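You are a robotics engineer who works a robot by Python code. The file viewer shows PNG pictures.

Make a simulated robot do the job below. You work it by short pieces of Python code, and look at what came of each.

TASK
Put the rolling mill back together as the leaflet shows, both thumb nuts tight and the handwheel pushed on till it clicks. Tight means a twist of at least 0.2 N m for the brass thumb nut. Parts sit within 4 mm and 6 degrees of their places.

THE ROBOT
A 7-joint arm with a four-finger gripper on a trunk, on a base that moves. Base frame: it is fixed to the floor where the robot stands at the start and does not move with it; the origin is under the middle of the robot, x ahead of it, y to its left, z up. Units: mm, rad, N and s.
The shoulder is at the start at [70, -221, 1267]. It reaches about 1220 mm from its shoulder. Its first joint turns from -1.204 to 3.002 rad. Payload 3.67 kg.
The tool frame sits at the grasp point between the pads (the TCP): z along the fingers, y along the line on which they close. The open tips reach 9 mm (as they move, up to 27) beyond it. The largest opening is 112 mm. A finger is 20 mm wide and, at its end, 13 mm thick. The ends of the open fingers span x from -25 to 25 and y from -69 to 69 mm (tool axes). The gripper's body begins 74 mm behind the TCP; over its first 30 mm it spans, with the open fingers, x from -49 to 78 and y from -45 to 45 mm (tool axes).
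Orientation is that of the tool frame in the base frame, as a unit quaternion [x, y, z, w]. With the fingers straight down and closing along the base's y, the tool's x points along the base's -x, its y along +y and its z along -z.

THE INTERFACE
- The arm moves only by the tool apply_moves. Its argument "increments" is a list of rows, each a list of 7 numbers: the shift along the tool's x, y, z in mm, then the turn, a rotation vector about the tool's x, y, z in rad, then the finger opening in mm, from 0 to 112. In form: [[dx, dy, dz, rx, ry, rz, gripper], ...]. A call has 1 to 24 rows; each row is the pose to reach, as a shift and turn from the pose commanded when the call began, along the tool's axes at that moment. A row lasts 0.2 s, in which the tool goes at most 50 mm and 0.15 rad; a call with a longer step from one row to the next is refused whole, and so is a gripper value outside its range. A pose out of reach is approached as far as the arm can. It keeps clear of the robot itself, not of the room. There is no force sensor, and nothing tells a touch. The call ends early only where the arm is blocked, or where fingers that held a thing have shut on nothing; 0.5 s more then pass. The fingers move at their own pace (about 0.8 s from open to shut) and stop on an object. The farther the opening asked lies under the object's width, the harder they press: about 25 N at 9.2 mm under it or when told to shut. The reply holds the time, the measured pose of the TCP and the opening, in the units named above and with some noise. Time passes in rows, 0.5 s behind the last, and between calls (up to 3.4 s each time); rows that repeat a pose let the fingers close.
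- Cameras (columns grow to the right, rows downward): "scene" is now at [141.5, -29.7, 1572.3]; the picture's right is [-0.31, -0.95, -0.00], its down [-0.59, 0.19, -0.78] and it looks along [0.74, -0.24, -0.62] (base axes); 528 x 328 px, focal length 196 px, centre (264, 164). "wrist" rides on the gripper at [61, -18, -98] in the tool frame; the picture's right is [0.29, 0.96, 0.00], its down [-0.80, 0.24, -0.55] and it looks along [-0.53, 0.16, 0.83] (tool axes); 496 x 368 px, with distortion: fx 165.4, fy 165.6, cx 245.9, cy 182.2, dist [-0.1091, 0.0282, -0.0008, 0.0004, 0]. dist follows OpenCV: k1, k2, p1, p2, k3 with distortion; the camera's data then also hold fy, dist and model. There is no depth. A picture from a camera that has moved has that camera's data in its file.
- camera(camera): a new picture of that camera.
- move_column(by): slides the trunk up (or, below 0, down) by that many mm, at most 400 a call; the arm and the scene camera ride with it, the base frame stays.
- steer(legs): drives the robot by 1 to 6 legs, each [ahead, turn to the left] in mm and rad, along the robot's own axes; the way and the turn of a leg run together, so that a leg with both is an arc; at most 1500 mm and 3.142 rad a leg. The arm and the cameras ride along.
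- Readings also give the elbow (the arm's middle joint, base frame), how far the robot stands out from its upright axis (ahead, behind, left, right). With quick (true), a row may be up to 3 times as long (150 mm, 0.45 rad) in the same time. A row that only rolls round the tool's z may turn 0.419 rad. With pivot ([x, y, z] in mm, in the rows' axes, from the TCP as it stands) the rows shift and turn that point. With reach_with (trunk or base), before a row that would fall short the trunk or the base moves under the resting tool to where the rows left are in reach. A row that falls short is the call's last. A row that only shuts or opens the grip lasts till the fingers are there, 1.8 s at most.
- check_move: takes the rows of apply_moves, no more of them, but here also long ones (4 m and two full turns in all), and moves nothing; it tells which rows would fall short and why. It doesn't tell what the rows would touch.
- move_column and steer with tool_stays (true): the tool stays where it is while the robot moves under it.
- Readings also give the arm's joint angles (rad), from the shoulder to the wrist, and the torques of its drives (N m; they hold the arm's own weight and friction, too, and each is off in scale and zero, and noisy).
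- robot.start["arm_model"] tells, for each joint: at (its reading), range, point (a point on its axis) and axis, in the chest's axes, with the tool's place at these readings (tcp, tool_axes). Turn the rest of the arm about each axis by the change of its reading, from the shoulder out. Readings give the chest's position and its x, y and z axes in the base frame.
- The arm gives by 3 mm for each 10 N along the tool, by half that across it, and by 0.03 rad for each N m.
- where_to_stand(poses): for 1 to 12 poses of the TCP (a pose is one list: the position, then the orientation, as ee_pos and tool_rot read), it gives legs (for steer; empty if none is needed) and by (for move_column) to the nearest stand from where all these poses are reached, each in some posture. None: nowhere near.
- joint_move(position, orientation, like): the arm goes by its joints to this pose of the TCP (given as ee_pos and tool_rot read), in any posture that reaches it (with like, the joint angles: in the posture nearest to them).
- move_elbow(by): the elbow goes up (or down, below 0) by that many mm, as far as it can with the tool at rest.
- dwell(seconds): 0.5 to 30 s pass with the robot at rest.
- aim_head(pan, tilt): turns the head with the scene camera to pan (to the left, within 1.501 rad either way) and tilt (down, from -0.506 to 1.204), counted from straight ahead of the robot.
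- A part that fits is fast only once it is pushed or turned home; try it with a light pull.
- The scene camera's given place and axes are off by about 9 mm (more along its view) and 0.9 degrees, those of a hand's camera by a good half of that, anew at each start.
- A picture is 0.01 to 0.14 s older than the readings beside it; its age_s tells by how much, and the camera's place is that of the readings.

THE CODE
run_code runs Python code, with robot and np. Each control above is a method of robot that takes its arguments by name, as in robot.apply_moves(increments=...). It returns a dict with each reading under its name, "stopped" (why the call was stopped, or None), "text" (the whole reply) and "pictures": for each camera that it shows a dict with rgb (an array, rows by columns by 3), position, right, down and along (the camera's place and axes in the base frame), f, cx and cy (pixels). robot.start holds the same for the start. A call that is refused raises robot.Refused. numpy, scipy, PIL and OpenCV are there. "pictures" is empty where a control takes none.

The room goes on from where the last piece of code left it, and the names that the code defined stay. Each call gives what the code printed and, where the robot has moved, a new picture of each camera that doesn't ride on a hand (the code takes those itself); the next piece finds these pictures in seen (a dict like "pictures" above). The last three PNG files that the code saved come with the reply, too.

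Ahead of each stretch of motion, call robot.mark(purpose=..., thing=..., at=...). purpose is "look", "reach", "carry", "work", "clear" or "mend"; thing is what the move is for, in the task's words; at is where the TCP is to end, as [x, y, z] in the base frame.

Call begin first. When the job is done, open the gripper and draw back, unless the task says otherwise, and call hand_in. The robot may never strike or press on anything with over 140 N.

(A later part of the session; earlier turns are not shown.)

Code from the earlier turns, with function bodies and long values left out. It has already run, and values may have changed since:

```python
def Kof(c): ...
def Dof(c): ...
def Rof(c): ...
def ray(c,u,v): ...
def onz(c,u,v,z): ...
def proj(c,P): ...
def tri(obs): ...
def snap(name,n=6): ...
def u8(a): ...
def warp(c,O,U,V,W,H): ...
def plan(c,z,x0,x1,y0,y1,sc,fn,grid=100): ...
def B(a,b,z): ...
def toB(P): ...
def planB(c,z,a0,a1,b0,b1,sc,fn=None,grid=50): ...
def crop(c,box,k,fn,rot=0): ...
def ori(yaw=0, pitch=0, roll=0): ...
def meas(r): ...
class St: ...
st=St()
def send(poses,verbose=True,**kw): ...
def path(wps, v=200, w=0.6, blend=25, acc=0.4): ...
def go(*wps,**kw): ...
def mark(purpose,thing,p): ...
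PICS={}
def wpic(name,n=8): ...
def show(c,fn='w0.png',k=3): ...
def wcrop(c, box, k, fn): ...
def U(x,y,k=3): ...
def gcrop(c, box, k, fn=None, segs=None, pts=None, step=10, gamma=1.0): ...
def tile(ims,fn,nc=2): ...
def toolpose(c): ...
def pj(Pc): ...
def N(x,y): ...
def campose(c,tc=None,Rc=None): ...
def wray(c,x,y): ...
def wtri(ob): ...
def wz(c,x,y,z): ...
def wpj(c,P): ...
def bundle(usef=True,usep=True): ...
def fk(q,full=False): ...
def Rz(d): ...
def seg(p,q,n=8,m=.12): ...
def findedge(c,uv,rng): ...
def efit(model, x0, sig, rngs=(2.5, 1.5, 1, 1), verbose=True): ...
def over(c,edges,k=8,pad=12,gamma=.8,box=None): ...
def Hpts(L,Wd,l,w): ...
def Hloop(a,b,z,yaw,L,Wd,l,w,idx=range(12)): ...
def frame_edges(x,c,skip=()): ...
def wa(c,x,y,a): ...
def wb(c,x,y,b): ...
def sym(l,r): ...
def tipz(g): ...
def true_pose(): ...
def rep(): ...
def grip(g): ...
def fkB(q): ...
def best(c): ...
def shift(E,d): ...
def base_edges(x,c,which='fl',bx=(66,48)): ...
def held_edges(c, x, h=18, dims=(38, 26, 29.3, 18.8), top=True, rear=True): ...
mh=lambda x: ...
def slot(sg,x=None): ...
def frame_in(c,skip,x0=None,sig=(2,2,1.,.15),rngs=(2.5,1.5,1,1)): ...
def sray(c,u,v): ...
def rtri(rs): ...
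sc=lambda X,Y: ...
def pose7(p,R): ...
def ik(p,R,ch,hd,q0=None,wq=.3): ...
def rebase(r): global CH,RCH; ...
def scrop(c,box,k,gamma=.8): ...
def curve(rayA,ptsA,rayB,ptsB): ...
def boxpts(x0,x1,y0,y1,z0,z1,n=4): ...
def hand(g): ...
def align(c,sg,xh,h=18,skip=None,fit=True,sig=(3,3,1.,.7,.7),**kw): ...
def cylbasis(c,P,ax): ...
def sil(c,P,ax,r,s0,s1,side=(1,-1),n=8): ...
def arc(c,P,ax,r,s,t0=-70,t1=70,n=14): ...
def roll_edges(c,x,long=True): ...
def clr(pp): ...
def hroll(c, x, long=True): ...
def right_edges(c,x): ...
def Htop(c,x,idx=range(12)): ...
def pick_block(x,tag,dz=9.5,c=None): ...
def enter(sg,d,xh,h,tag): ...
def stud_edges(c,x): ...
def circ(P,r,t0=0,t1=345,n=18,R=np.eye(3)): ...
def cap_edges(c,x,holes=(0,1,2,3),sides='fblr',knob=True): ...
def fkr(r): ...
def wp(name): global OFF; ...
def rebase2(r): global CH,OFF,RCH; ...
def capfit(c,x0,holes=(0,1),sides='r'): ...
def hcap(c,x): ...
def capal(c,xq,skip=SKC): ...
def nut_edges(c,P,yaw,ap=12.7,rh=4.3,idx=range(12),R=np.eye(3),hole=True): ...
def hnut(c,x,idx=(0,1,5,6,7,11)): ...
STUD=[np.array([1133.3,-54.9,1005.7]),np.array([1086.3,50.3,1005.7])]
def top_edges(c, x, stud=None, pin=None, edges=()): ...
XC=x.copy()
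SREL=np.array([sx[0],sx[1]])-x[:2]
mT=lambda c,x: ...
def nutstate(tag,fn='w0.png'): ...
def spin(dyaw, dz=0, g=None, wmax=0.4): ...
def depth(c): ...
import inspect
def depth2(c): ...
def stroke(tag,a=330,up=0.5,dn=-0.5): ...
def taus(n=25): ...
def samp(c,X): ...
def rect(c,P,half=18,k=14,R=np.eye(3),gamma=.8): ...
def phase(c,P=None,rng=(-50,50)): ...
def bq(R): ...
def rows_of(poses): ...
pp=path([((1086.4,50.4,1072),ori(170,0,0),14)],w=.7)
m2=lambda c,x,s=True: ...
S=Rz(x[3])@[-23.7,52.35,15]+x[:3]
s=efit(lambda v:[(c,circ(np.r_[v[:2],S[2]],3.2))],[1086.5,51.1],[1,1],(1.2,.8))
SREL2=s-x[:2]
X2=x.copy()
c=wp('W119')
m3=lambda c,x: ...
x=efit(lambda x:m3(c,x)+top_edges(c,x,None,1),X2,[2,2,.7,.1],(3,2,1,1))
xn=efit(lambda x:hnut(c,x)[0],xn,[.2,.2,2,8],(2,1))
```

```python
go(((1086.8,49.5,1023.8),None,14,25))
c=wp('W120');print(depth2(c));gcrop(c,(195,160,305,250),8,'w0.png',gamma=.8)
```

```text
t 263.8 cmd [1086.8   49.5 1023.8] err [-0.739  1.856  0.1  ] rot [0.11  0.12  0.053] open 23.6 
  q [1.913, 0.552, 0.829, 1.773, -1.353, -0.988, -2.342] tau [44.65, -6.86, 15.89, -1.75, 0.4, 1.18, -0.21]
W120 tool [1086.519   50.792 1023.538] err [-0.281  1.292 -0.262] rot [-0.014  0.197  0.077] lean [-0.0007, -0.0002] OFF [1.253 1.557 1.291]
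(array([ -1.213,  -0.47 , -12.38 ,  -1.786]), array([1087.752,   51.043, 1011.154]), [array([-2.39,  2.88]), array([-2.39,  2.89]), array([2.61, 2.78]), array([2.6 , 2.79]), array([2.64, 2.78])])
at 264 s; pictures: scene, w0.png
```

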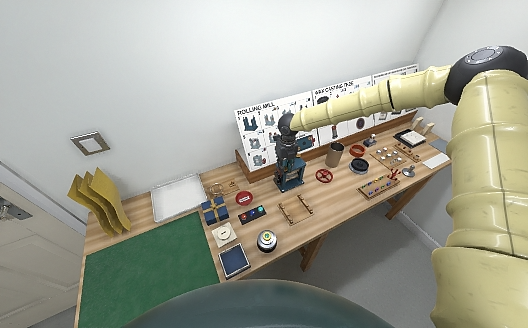

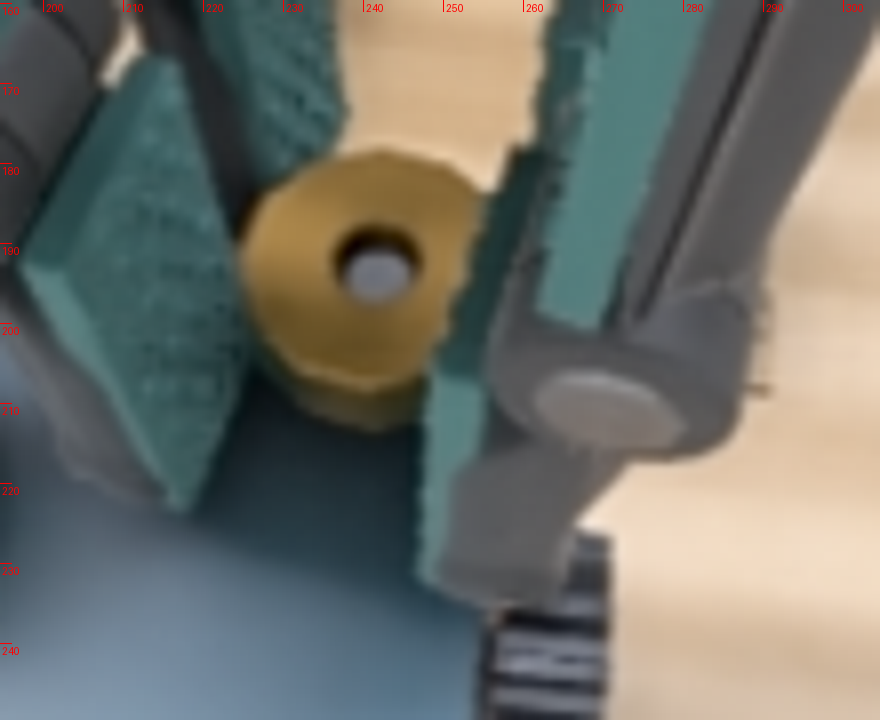

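```python
mark('work','thumb nut',st.p)
spin(-360)
c=wp('W121');print(depth2(c));gcrop(c,(195,160,305,250),8,'w0.png',gamma=.8)
```

```text
t 267.8 yaw -190 open 23.6 q [2.232, -0.18, 0.002, 1.778, 0.246, -0.457, 2.824] tau [48.79, 2.46, 0.78, -10.09, 0.73, 0.76, 0.0] [0.349, -6.283] None
W121 tool [1086.582   51.369 1022.742] err [-0.218  1.869 -1.058] rot [-0.06   0.005 -0.256] lean [0.0001, -0.0002] OFF [1.08  1.29  1.101]
(array([ -1.527,  -0.574, -11.852,  -3.396]), array([1088.186,   51.65 , 1010.889]), [array([-2.26,  2.94]), array([-2.11,  3.  ]), array([1.74, 2.93]), array([1.71, 2.92]), array([1.73, 2.92])])
at 268 s; pictures: scene, w0.png
```

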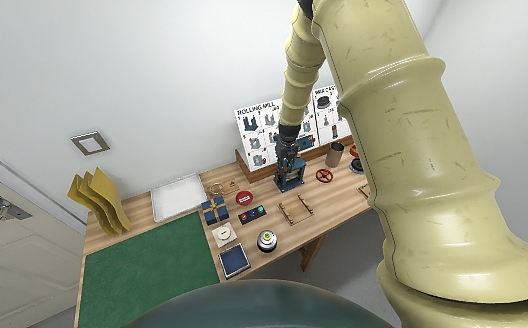

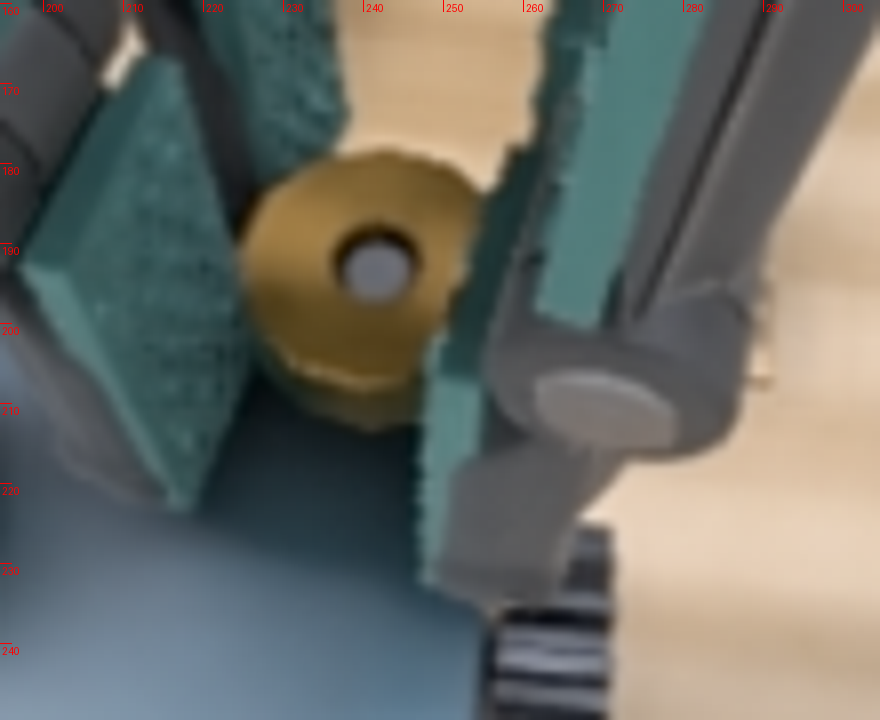

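```python
def stroke(tag,a=360):
    grip(32);spin(a);grip(13);c=wp(tag+'a');print(depth2(c),phase(c,rng=(-35,70)));spin(-a);c=wp(tag+'b');print(depth2(c),phase(c,rng=(-35,70)))
print(phase(PICS['W120'],rng=(-35,70)),phase(PICS['W121'],rng=(-35,70)))
stroke('W122')
tile([gcrop(PICS[k],(215,170,270,225),10,gamma=.7) for k in('W121','W122a','W122b')],'w0.png',3)
```

```text
(np.float64(4.3), np.float64(0.17)) (np.float64(1.4), np.float64(0.16))
t 268.8 cmd [1086.8   49.5 1023.8] err [ 0.194  2.624 -0.2  ] rot [-0.114 -0.005  0.302] open 32.7 
  q [2.232, -0.18, 0.003, 1.777, 0.243, -0.459, 2.82] tau [46.02, 3.7, -1.3, -8.18, 0.31, 0.47, -0.14]
t 272.9 yaw 170 open 32.7 q [1.929, 0.541, 0.806, 1.78, -1.347, -0.965, -2.34] tau [47.65, -6.09, 16.64, -3.27, 0.47, 0.67, -0.05] [6.283, -0.698] None
t 273.4 cmd [1086.8   49.5 1023.8] err [-0.101  1.406 -1.3  ] rot [-0.109 -0.119  0.302] open 23.8 
  q [1.929, 0.541, 0.806, 1.78, -1.347, -0.965, -2.34] tau [46.9, -7.22, 16.96, -3.92, 0.51, 0.41, -0.08]
W122a tool [1086.609   51.037 1022.796] err [-0.191  1.537 -1.004] rot [-0.089 -0.117  0.214] lean [-0.0001, -0.0006] OFF [1.189 1.242 0.932]
(array([ -1.146,  -0.467, -11.887,  -5.409]), array([1087.842,   51.283, 1010.911]), [array([-2.27,  2.9 ]), array([-2.24,  2.9 ]), array([1.66, 2.93]), array([1.68, 2.92]), array([1.68, 2.92])]) (np.float64(0.8), np.float64(0.14))
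t 277.5 yaw -190 open 23.3 q [2.229, -0.178, 0.002, 1.777, 0.246, -0.457, 2.822] tau [51.43, 2.29, 0.13, -10.41, 0.62, 0.95, -0.05] [0.349, -6.283] None
W122b tool [1085.736   50.638 1021.145] err [-1.064  1.138 -2.655] rot [ 0.027  0.013 -0.178] lean [0.0, -0.0006] OFF [0.874 1.118 1.027]
(array([ -1.833,  -0.673, -11.033,  -2.749]), array([1087.657,   50.982, 1010.111]), [array([-2.23,  3.09]), array([0.52, 2.91]), array([0.5 , 2.92]), array([0.5 , 2.92]), array([0.5 , 2.92])]) (np.float64(-0.2), np.float64(0.13))
at 277 s; pictures: scene, w0.png
```

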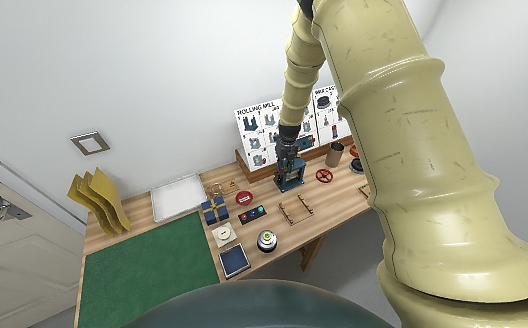

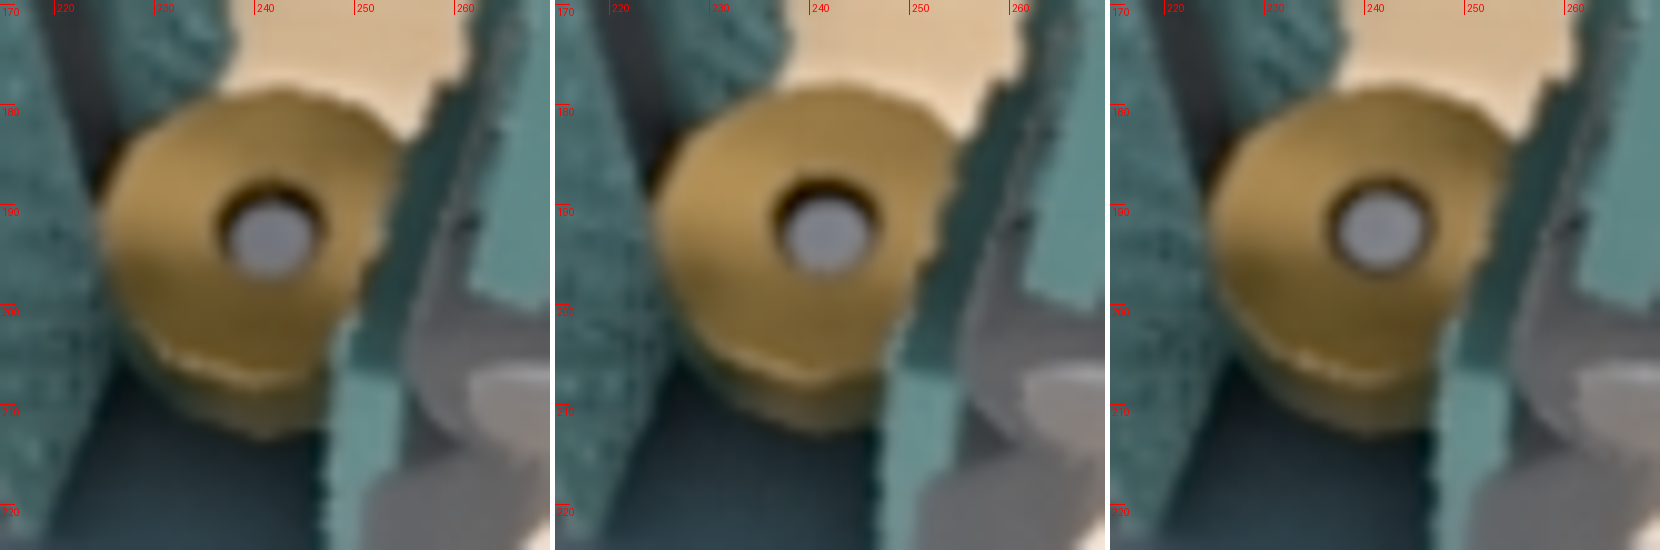

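```python
def spin2(dyaw,wmax=.40):
    tot=abs(np.radians(dyaw));tail=[.3,.2,.12,.07,.05,.04];n=0
    while True:
        prof=np.minimum(wmax,np.r_[.14,.28,[wmax]*n,tail])
        if prof.sum()>=tot: break
        n+=1
    cum=np.cumsum(prof)/prof.sum()*dyaw
    r=robot.apply_moves(increments=[[0,0,0,0,0,float(-np.radians(a)),float(st.g)] for a in cum]);st.yaw+=dyaw;st.R=st.R@Rz(-dyaw);st.r=r
    print('t',r['clock'],'yaw',st.yaw,'open',r['opening'],'q',r['joint angles'],'tau',r['joint torques'],r["joints allow a turn about the tool's z of"],r['stopped'])
    if r['stopped']: print(r['text'])
grip(32);spin(360);grip(13);c=wp('W123a');print(depth2(c),phase(c,rng=(-35,70)))
spin2(-360);c=wp('W123b');print(depth2(c),phase(c,rng=(-35,70)))
tile([gcrop(PICS[k],(215,170,270,225),10,gamma=.7) for k in('W122b','W123a','W123b')],'w0.png',3)
```

```text
t 278.2 cmd [1086.8   49.5 1023.8] err [ 0.62   1.807 -0.2  ] rot [0.   0.   0.19] open 32.0 
  q [2.232, -0.178, 0.003, 1.777, 0.244, -0.461, 2.819] tau [46.84, 2.87, -0.24, -8.17, 0.33, 0.53, -0.13]
t 282.3 yaw 170 open 32.0 q [1.918, 0.55, 0.822, 1.777, -1.354, -0.981, -2.346] tau [48.43, -6.08, 16.21, -3.58, 0.33, 0.56, -0.23] [6.283, -0.698] None
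t 282.8 cmd [1086.8   49.5 1023.8] err [ 0.474  0.422 -0.7  ] rot [-0.005  0.115  0.053] open 23.3 
  q [1.918, 0.548, 0.82, 1.777, -1.354, -0.979, -2.339] tau [49.44, -4.49, 16.12, -4.55, 0.05, 0.3, -0.1]
W123a tool [1086.609   50.295 1022.863] err [-0.191  0.795 -0.937] rot [-0.079  0.13   0.153] lean [0.0, -0.0006] OFF [1.154 1.169 1.434]
(array([ -0.99 ,  -0.438, -13.681,  -5.528]), array([1087.629,   50.538, 1009.179]), [array([-2.3 ,  2.95]), array([0.64, 2.9 ]), array([0.65, 2.91]), array([0.64, 2.91]), array([0.64, 2.9 ])]) (np.float64(0.4), np.float64(0.21))
t 287.3 yaw -190 open 23.3 q [2.231, -0.187, -0.007, 1.78, 0.279, -0.456, 2.787] tau [49.56, 1.44, -0.56, -7.72, 0.5, 0.18, 0.01] [0.349, -6.283] None
W123b tool [1085.95    51.111 1021.78 ] err [-0.85   1.611 -2.02 ] rot [ 0.082 -0.154  0.24 ] lean [0.0002, -0.0008] OFF [1.025 1.501 1.364]
(array([ -1.654,  -0.676, -12.612,  -5.511]), array([1087.728,   51.515, 1009.173]), [array([-0.28,  2.91]), array([-0.28,  2.91]), array([-0.29,  2.91]), array([-0.29,  2.91]), array([-0.28,  2.92])]) (np.float64(0.0), np.float64(0.18))
at 287 s; pictures: scene, w0.png
```

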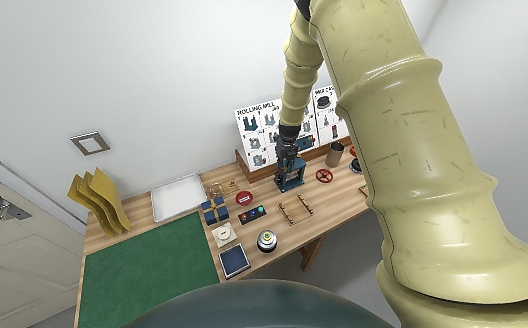

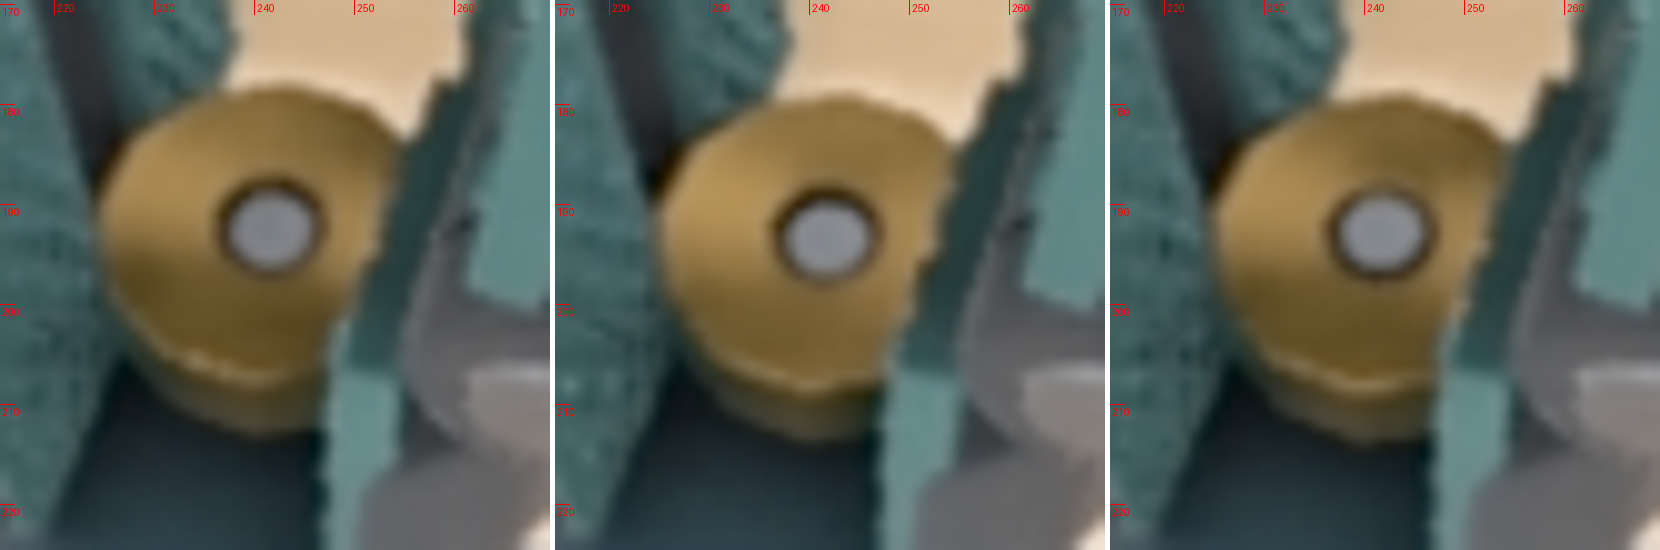

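```python
grip(32);spin(330);grip(13);c=wp('W124a');print(depth2(c),phase(c,rng=(-35,70)))
spin2(-180);c=wp('W124b');print(depth2(c),phase(c,rng=(-35,70)))
tile([gcrop(PICS[k],(215,170,270,225),10,gamma=.7) for k in('W123b','W124a','W124b')],'w0.png',3);show(c,'w1.png',3)
```

```text
t 288.1 cmd [1086.8   49.5 1023.8] err [-0.805  2.874 -0.8  ] rot [ 0.12  -0.11   0.053] open 31.9 
  q [2.234, -0.187, -0.005, 1.78, 0.279, -0.457, 2.789] tau [46.3, 3.75, -1.34, -7.5, 0.33, 0.49, -0.19]
t 292.0 yaw 140 open 31.9 q [1.948, 0.518, 0.771, 1.777, -1.318, -0.937, -1.829] tau [47.89, -4.5, 15.51, -3.44, 0.17, 0.45, -0.09] [6.109, -1.222] None
t 292.5 cmd [1086.8   49.5 1023.8] err [-1.041  1.051 -2.8  ] rot [-0.311  0.186  0.343] open 23.1 
  q [1.948, 0.518, 0.77, 1.775, -1.318, -0.939, -1.831] tau [47.71, -6.31, 17.15, -3.98, 0.23, 1.16, -0.07]
W124a tool [1086.296   50.639 1021.85 ] err [-0.504  1.139 -1.95 ] rot [-0.251  0.136  0.393] lean [-0.0003, -0.0006] OFF [0.8   1.18  1.507]
(array([ -0.613,  -0.463, -14.137,  -5.209]), array([1087.03 ,   50.544, 1007.711]), [array([-2.47,  3.  ]), array([0.09, 2.93]), array([0.07, 2.94]), array([0.06, 2.94]), array([0.07, 2.94])]) (np.float64(0.0), np.float64(0.1))
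t 295.4 yaw -40 open 23.0 q [2.155, 0.213, 0.363, 1.777, -0.819, -0.588, 1.035] tau [51.06, -2.7, 10.55, -8.54, 0.38, 1.24, -0.17] [2.967, -4.363] None
W124b tool [1086.237   50.918 1020.869] err [-0.563  1.418 -2.931] rot [0.096 0.095 0.328] lean [-0.0001, -0.0006] OFF [1.366 1.295 1.954]
(array([ -1.081,  -0.56 , -13.454,  -3.081]), array([1085.025,   51.2  , 1007.418]), [array([-0.25,  2.9 ]), array([-0.22,  2.9 ]), array([-0.21,  2.9 ]), array([-0.25,  2.89]), array([-0.2 ,  2.89])]) (np.float64(3.0), np.float64(0.13))
at 295 s; pictures: scene, w0.png, w1.png
```

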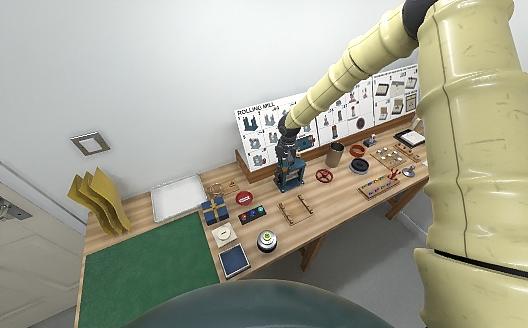

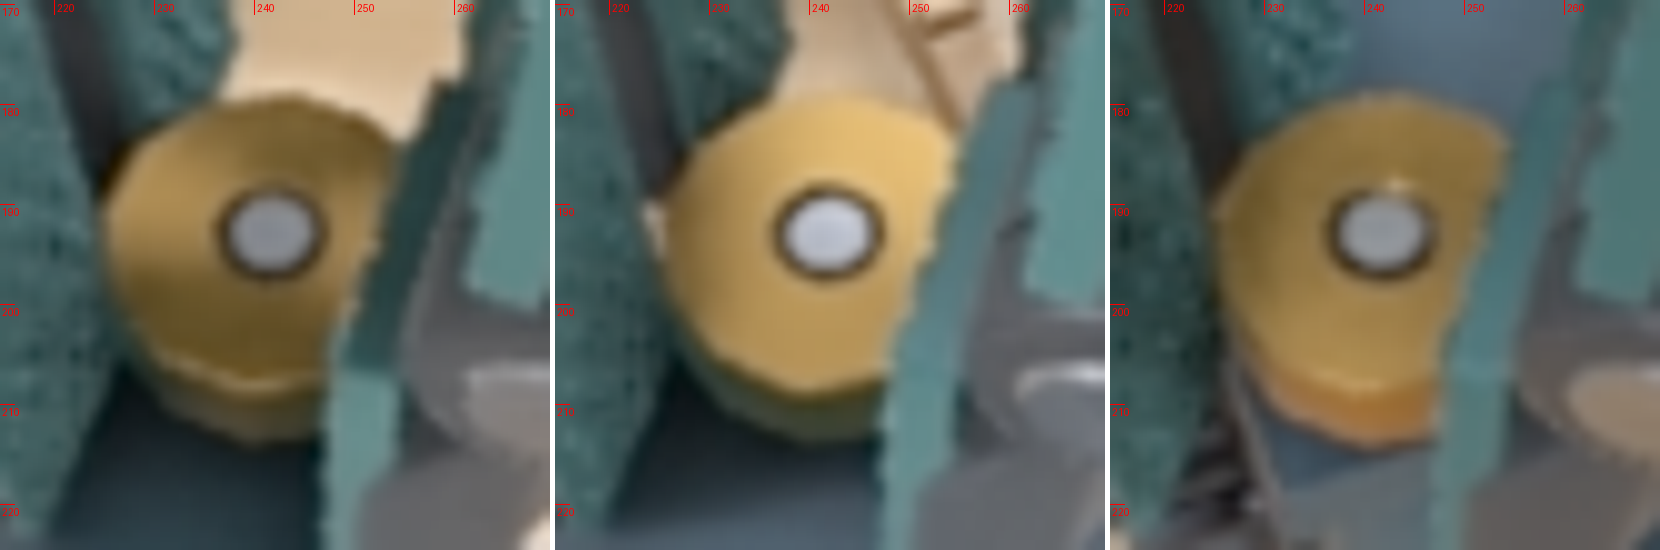

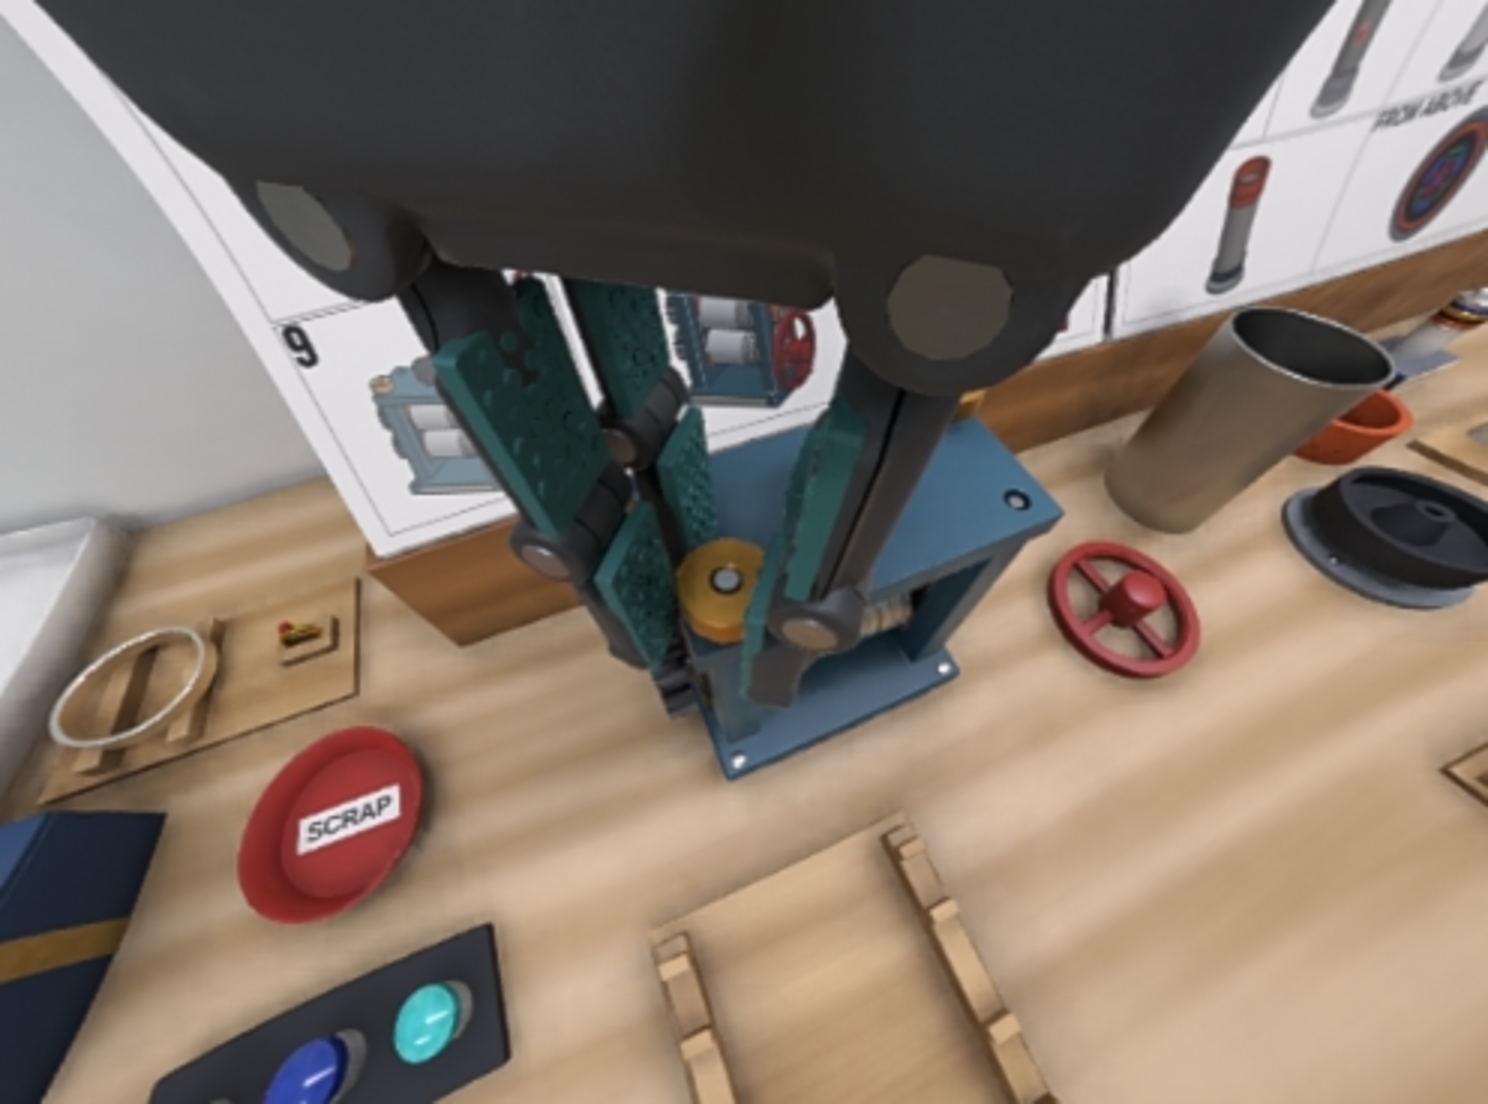

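```python
spin(-15,wmax=.05);c=wp('W125');print(depth2(c),phase(c,rng=(-35,70)),phase(c,rng=(150,210)),phase(PICS['W124b'],rng=(150,210)))
tile([gcrop(PICS[k],(215,170,270,225),10,gamma=.7) for k in('W124b','W125')]+[rect(PICS[k],depth2(PICS[k])[1],k=15) for k in('W124b','W125')],'w0.png',2)
```

```text
t 296.8 yaw -55 open 23.0 q [2.173, 0.173, 0.323, 1.777, -0.731, -0.557, 1.237] tau [52.18, -2.21, 10.63, -8.31, 0.58, 1.39, -0.12] [2.793, -4.538] None
W125 tool [1086.43    51.256 1021.701] err [-0.37   1.756 -2.099] rot [0.162 0.136 0.188] lean [0.0, -0.0006] OFF [1.272 1.412 1.477]
(array([ -1.056,  -0.621, -13.625,  -5.071]), array([1085.281,   51.801, 1008.08 ]), [array([-0.43,  2.89]), array([-0.4 ,  2.89]), array([-0.41,  2.9 ]), array([-0.42,  2.89]), array([2.42, 2.94])]) (np.float64(-12.8), np.float64(0.13)) (np.float64(4.4), np.float64(0.25)) (np.float64(7.2), np.float64(0.05))
at 297 s; pictures: scene, w0.png
```

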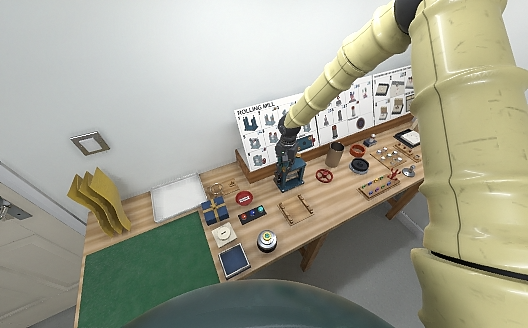

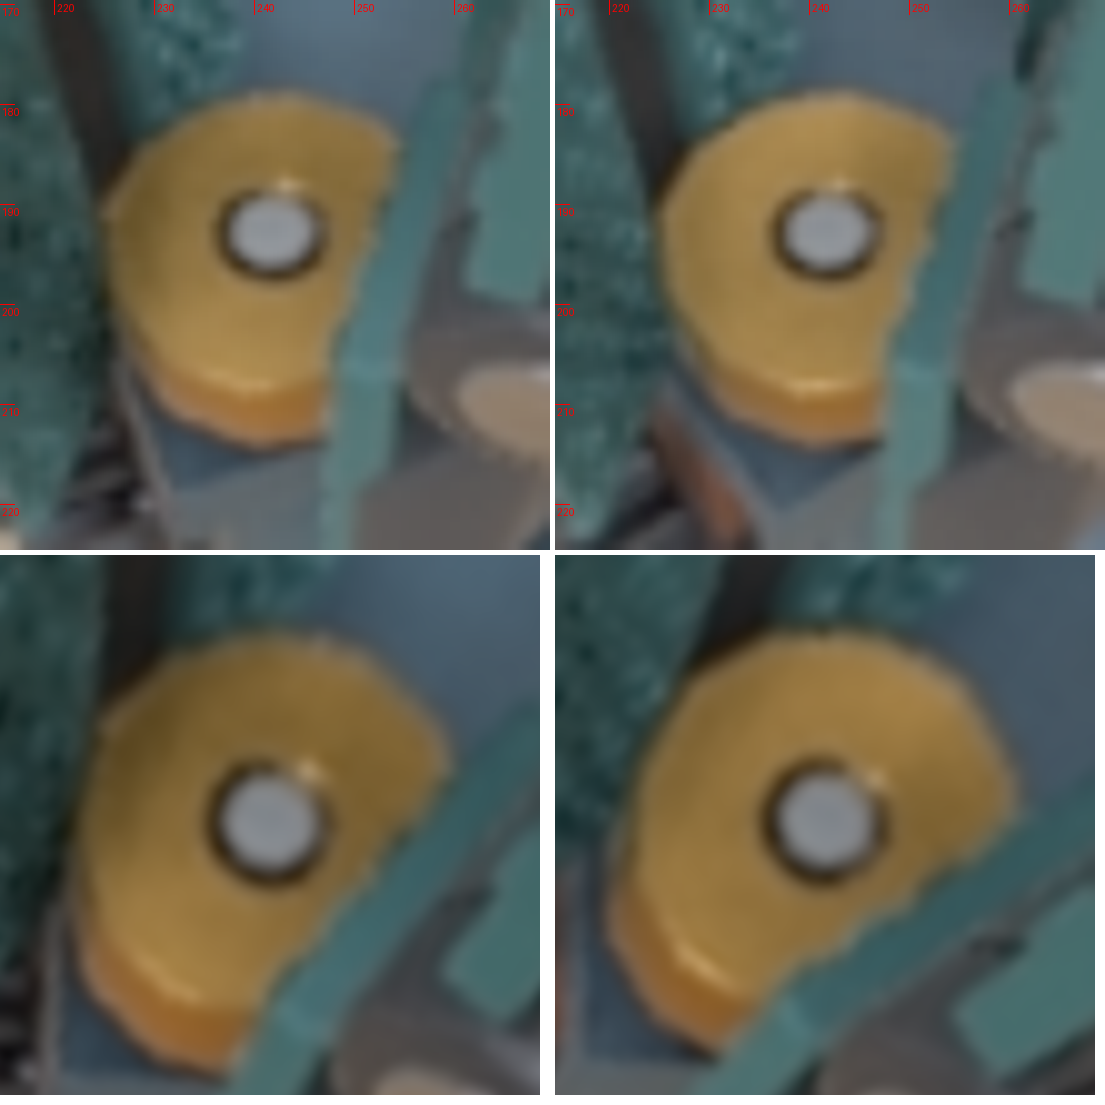

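```python
spin2(-125);c=wp('W126');print(depth2(c),phase(c,rng=(-35,70)),'free would be',(-12.8-125+15)%30-15)
tile([gcrop(PICS[k],(215,170,270,225),10,gamma=.7) for k in('W125','W126','W108')],'w0.png',3)
```

```text
t 299.2 yaw -180 open 23.0 q [2.229, -0.148, 0.028, 1.777, 0.159, -0.449, 2.712] tau [51.03, 2.28, -0.08, -9.33, 0.41, 0.78, -0.19] [0.524, -6.283] None
W126 tool [1087.196   51.029 1021.078] err [ 0.396  1.529 -2.722] rot [0.018 0.023 0.152] lean [0.0002, -0.0003] OFF [1.355 1.46  1.102]
(array([ -1.207,  -0.467, -13.92 ,  -7.235]), array([1088.396,   51.504, 1007.158]), [array([-1.25,  2.93]), array([-1.25,  2.93]), array([-1.25,  2.94]), array([2.02, 2.94]), array([1.98, 2.94])]) (np.float64(8.2), np.float64(0.1)) free would be 12.199999999999989
at 299 s; pictures: scene, w0.png
```

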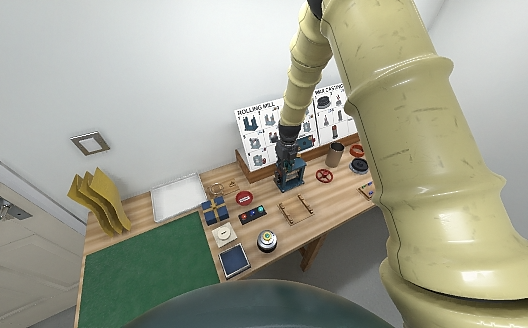

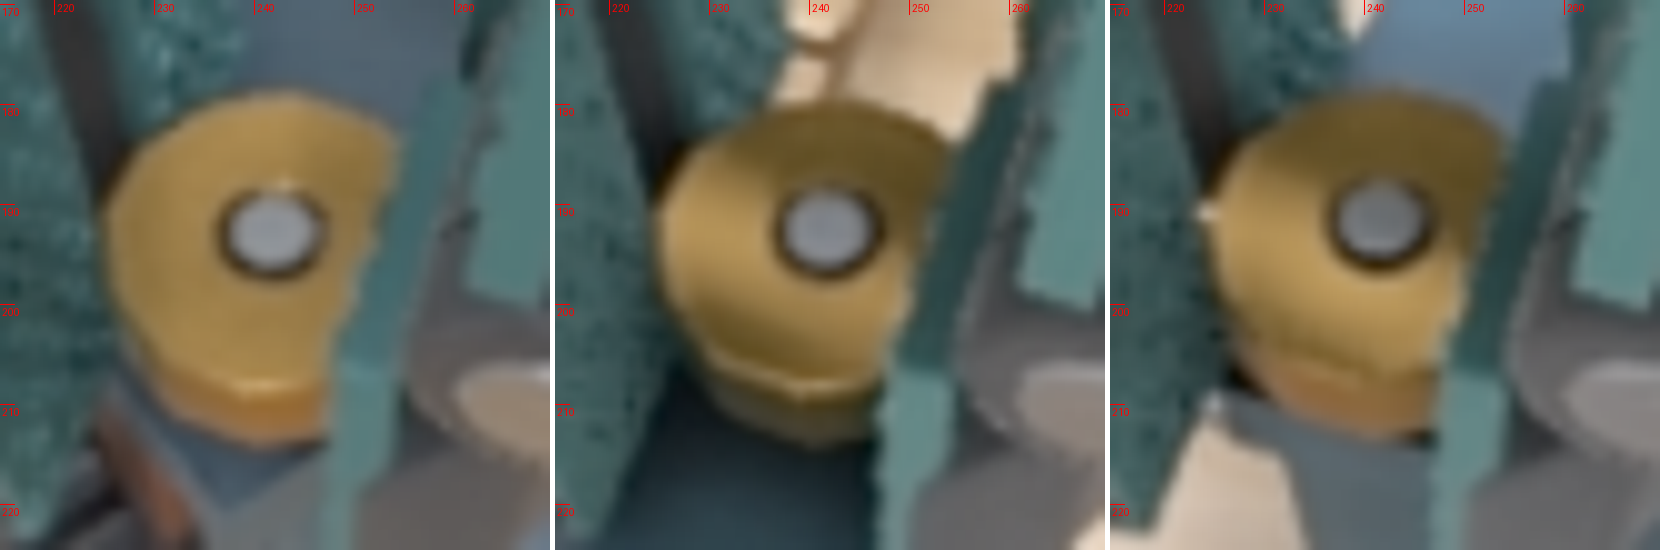

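```python
grip(32);spin(300);grip(13);c=wp('W127a');print(depth2(c),phase(c,rng=(-35,70)))
spin2(-135);c=wp('W127b');print(depth2(c),phase(c,rng=(-35,70)))
tile([gcrop(PICS[k],(215,170,270,225),10,gamma=.7) for k in('W126','W127a','W127b')],'w0.png',3)
```

```text
t 300.0 cmd [1086.8   49.5 1023.8] err [-0.475  2.031 -1.8  ] rot [ 0.     0.    -0.049] open 32.0 
  q [2.231, -0.15, 0.028, 1.777, 0.161, -0.452, 2.714] tau [47.25, 2.39, -0.09, -7.9, 0.26, 0.38, -0.11]
t 303.3 yaw 120 open 32.0 q [1.965, 0.508, 0.747, 1.778, -1.299, -0.92, -1.489] tau [48.06, -5.85, 14.33, -3.98, 0.39, 0.56, -0.25] [5.76, -1.571] None
t 303.9 cmd [1086.8   49.5 1023.8] err [-1.389  1.578 -1.5  ] rot [-0.106  0.044  0.286] open 23.3 
  q [1.965, 0.508, 0.747, 1.777, -1.297, -0.92, -1.489] tau [47.72, -5.88, 15.68, -3.63, 0.32, 0.45, 0.0]
W127a tool [1086.371   50.989 1022.488] err [-0.429  1.489 -1.312] rot [-0.126  0.093  0.4  ] lean [-0.0001, -0.0004] OFF [1.231 1.474 0.855]
(array([ -0.634,  -0.53 , -16.206,  -5.789]), array([1087.123,   50.675, 1006.281]), [array([-0.73,  2.95]), array([-0.73,  2.95]), array([-0.73,  2.95]), array([-0.73,  2.95]), array([2.55, 2.95])]) (np.float64(-12.7), np.float64(0.08))
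t 306.6 yaw -15 open 23.6 q [2.126, 0.291, 0.449, 1.775, -0.956, -0.665, 0.688] tau [49.97, -5.11, 9.96, -7.86, -0.01, 0.82, -0.1] [3.491, -3.84] None
W127b tool [1086.278   50.975 1022.971] err [-0.522  1.475 -0.829] rot [0.084 0.242 0.391] lean [0.0, -0.0004] OFF [0.871 1.296 0.441]
(array([ -0.367,  -0.407, -17.081,  -4.231]), array([1085.748,   50.699, 1005.892]), [array([-0.9 ,  2.93]), array([-0.93,  2.93]), array([-0.95,  2.93]), array([-0.93,  2.93]), array([2.49, 2.93])]) (np.float64(1.0), np.float64(0.16))
at 307 s; pictures: scene, w0.png
```

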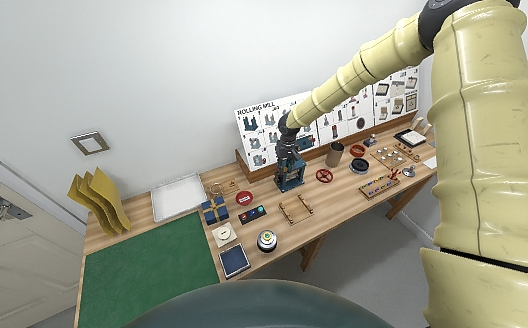

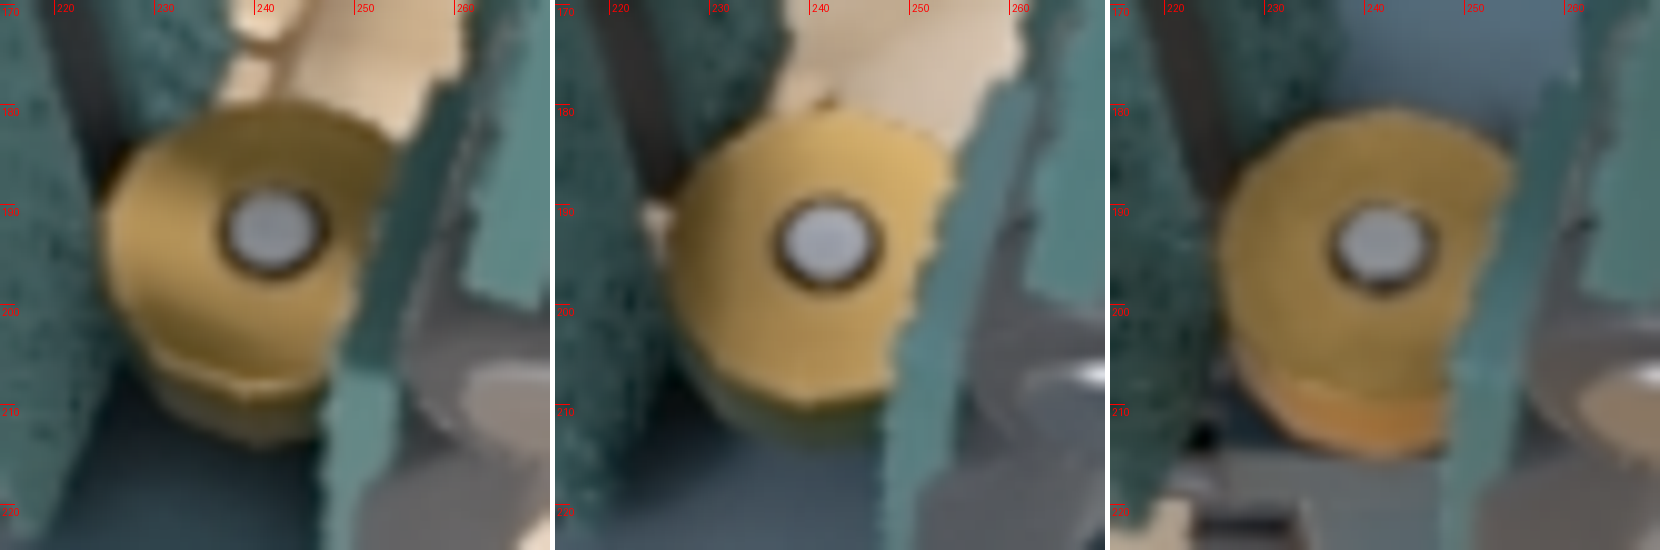

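```python
spin2(-105);c=wp('W128');print(depth2(c),phase(c,rng=(-35,70)),'free',(1-105+15)%30-15)
tile([gcrop(PICS[k],(215,170,270,225),10,gamma=.7) for k in('W127b','W128')],'w0.png',3);show(c,'w1.png',3)
```

```text
t 308.8 yaw -120 open 23.0 q [2.215, 0.012, 0.171, 1.777, -0.325, -0.468, 2.058] tau [48.57, -2.45, 5.6, -8.72, 0.77, 1.05, 0.08] [1.571, -5.76] None
W128 tool [1085.617   51.627 1022.174] err [-1.183  2.127 -1.626] rot [0.027 0.028 0.205] lean [0.0, -0.0003] OFF [0.626 1.697 0.393]
(array([ -0.098,   0.074, -17.707, -11.939]), array([1085.722,   51.684, 1004.467]), [array([-0.94,  2.99]), array([-0.95,  2.99]), array([-0.94,  2.99]), array([-0.94,  2.99]), array([2.62, 2.96])]) (np.float64(-0.1), np.float64(0.09)) free -14
at 309 s; pictures: scene, w0.png, w1.png
```

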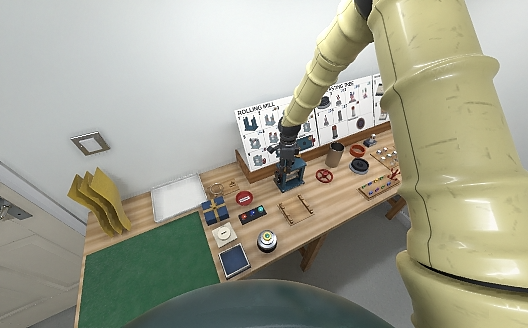

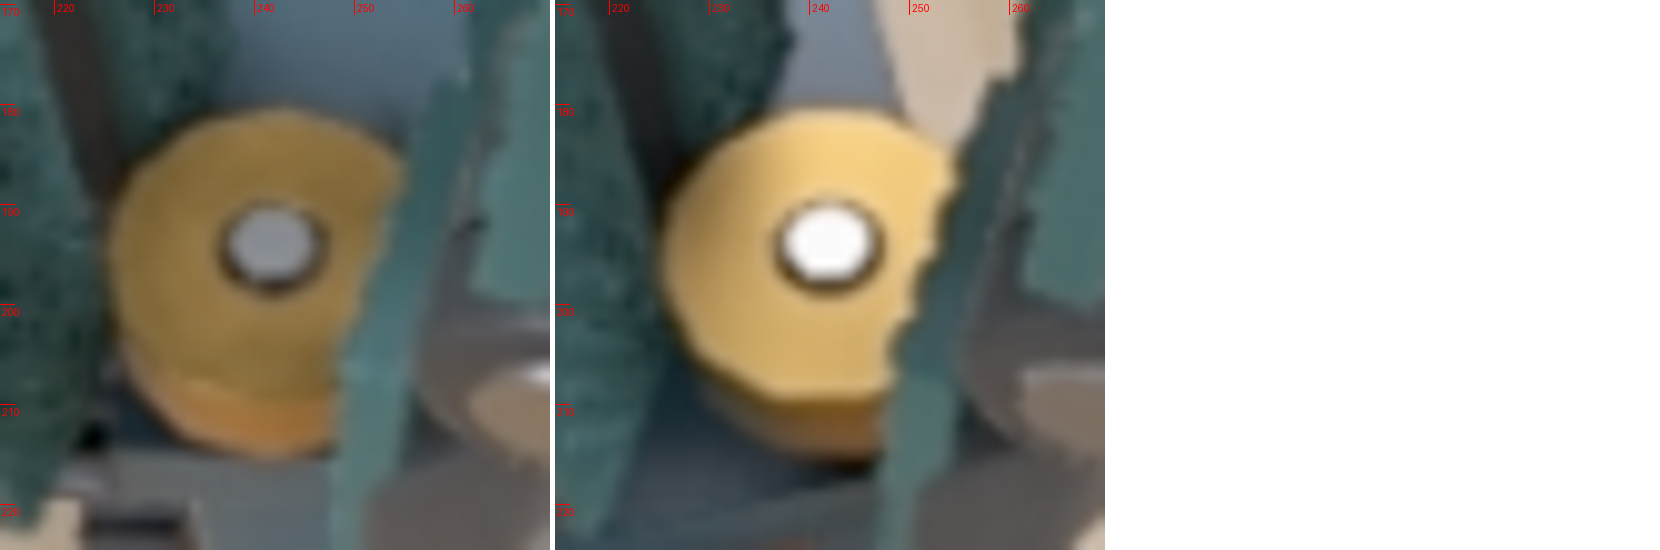

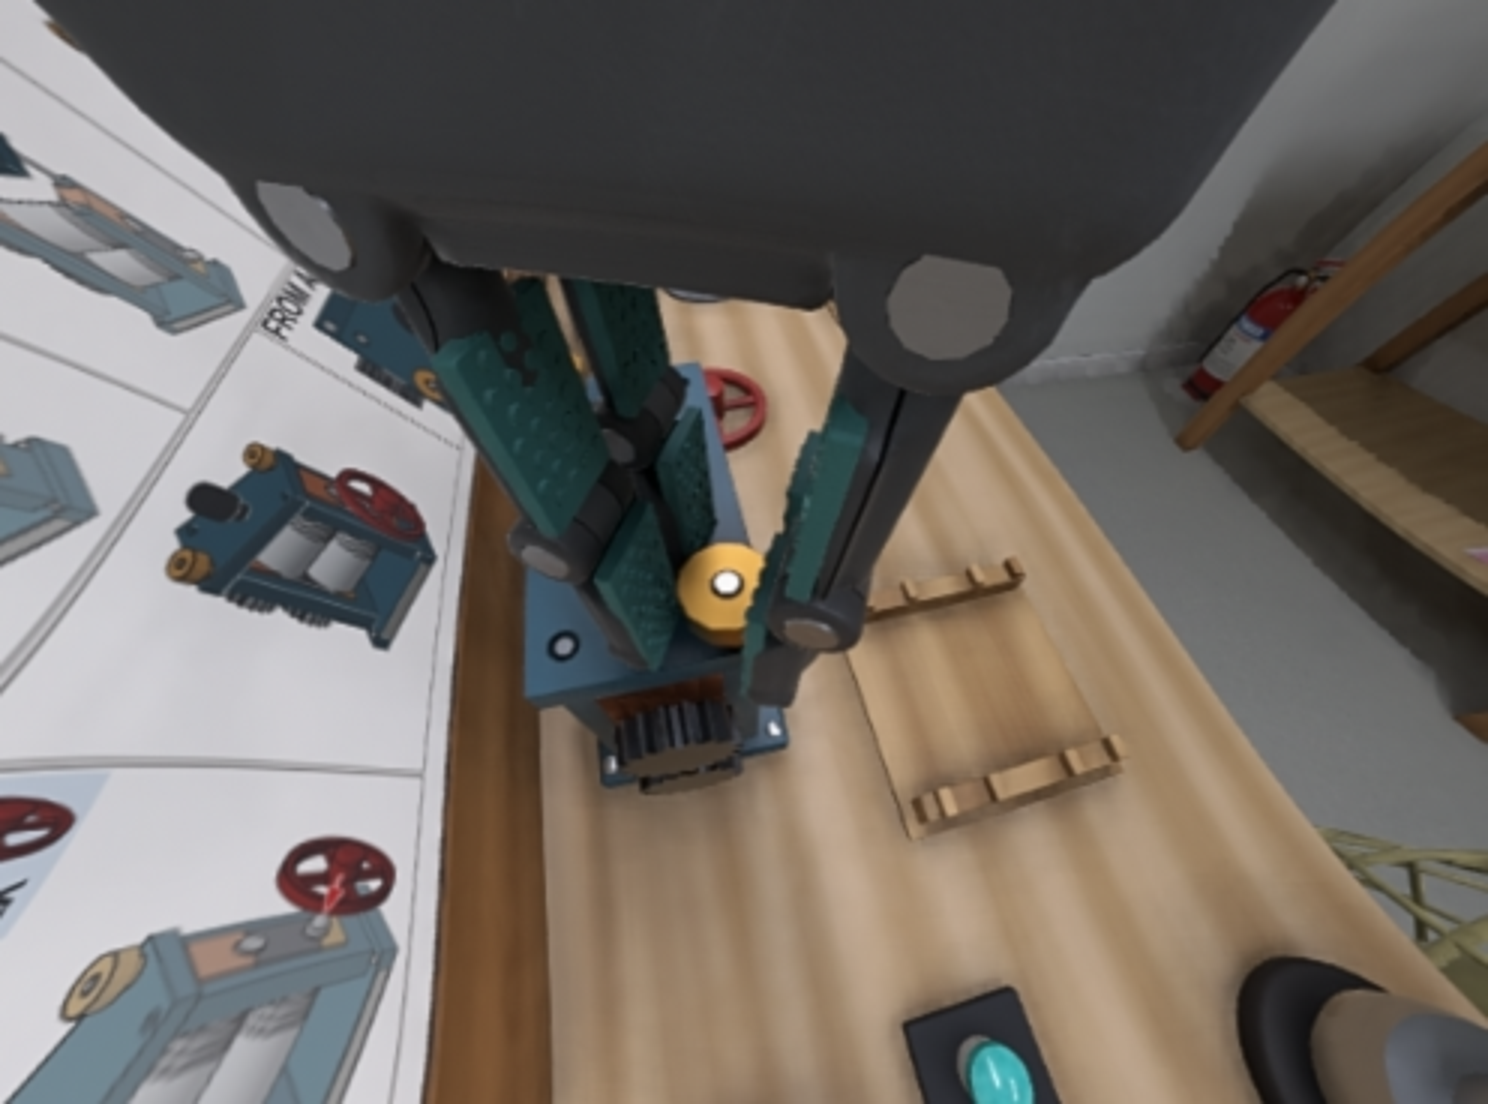

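```python
for i in range(3):
    spin(-8,dz=-1.5 if i==0 else 0,g=0,wmax=.05);c=wp('W129%d'%i);print(phase(c,rng=(-35,70)),depth2(c)[0])
tile([gcrop(PICS[k],(215,170,270,225),8,gamma=.9) for k in('W128','W1290','W1291','W1292')]+[rect(PICS[k],depth2(PICS[k])[1],k=12) for k in('W128','W1290','W1291','W1292')],'w0.png',4)
```

```text
t 309.6 yaw -128 open 23.4 q [2.217, -0.01, 0.152, 1.775, -0.262, -0.463, 2.142] tau [47.35, -1.28, 5.11, -8.66, 0.9, 1.27, 0.3] [1.571, -5.76] None
W1290 tool [1085.94    51.612 1022.519] err [-0.86   2.112  0.219] rot [-0.02   0.115  0.591] lean [-0.0003, -0.0002] OFF [0.565 1.762 0.676]
(np.float64(0.8), np.float64(0.13)) [  0.033   0.021 -17.836  -7.187]
t 310.5 yaw -136 open 24.0 q [2.22, -0.035, 0.131, 1.775, -0.197, -0.459, 2.224] tau [47.18, -0.1, 4.04, -8.18, 0.84, 1.28, 0.33] [1.396, -5.934] None
W1291 tool [1085.927   51.763 1022.093] err [-0.873  2.263 -0.207] rot [-0.125  0.299  0.965] lean [-0.0003, -0.0002] OFF [0.72  1.757 0.769]
(np.float64(-1.9), np.float64(0.17)) [ -0.366   0.123 -17.1    -1.704]
t 311.3 yaw -144 open 24.9 q [2.222, -0.051, 0.115, 1.775, -0.14, -0.454, 2.314] tau [45.18, -0.81, 3.61, -7.02, 0.54, 0.45, -0.12] [1.222, -6.109] None
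W1292 tool [1086.198   51.569 1022.216] err [-0.602  2.069 -0.084] rot [0.059 0.159 0.902] lean [-0.0001, -0.0002] OFF [0.736 1.78  0.943]
(np.float64(0.7), np.float64(0.2)) [ -0.955  -0.426 -15.644  -6.728]
at 311 s; pictures: scene, w0.png
```

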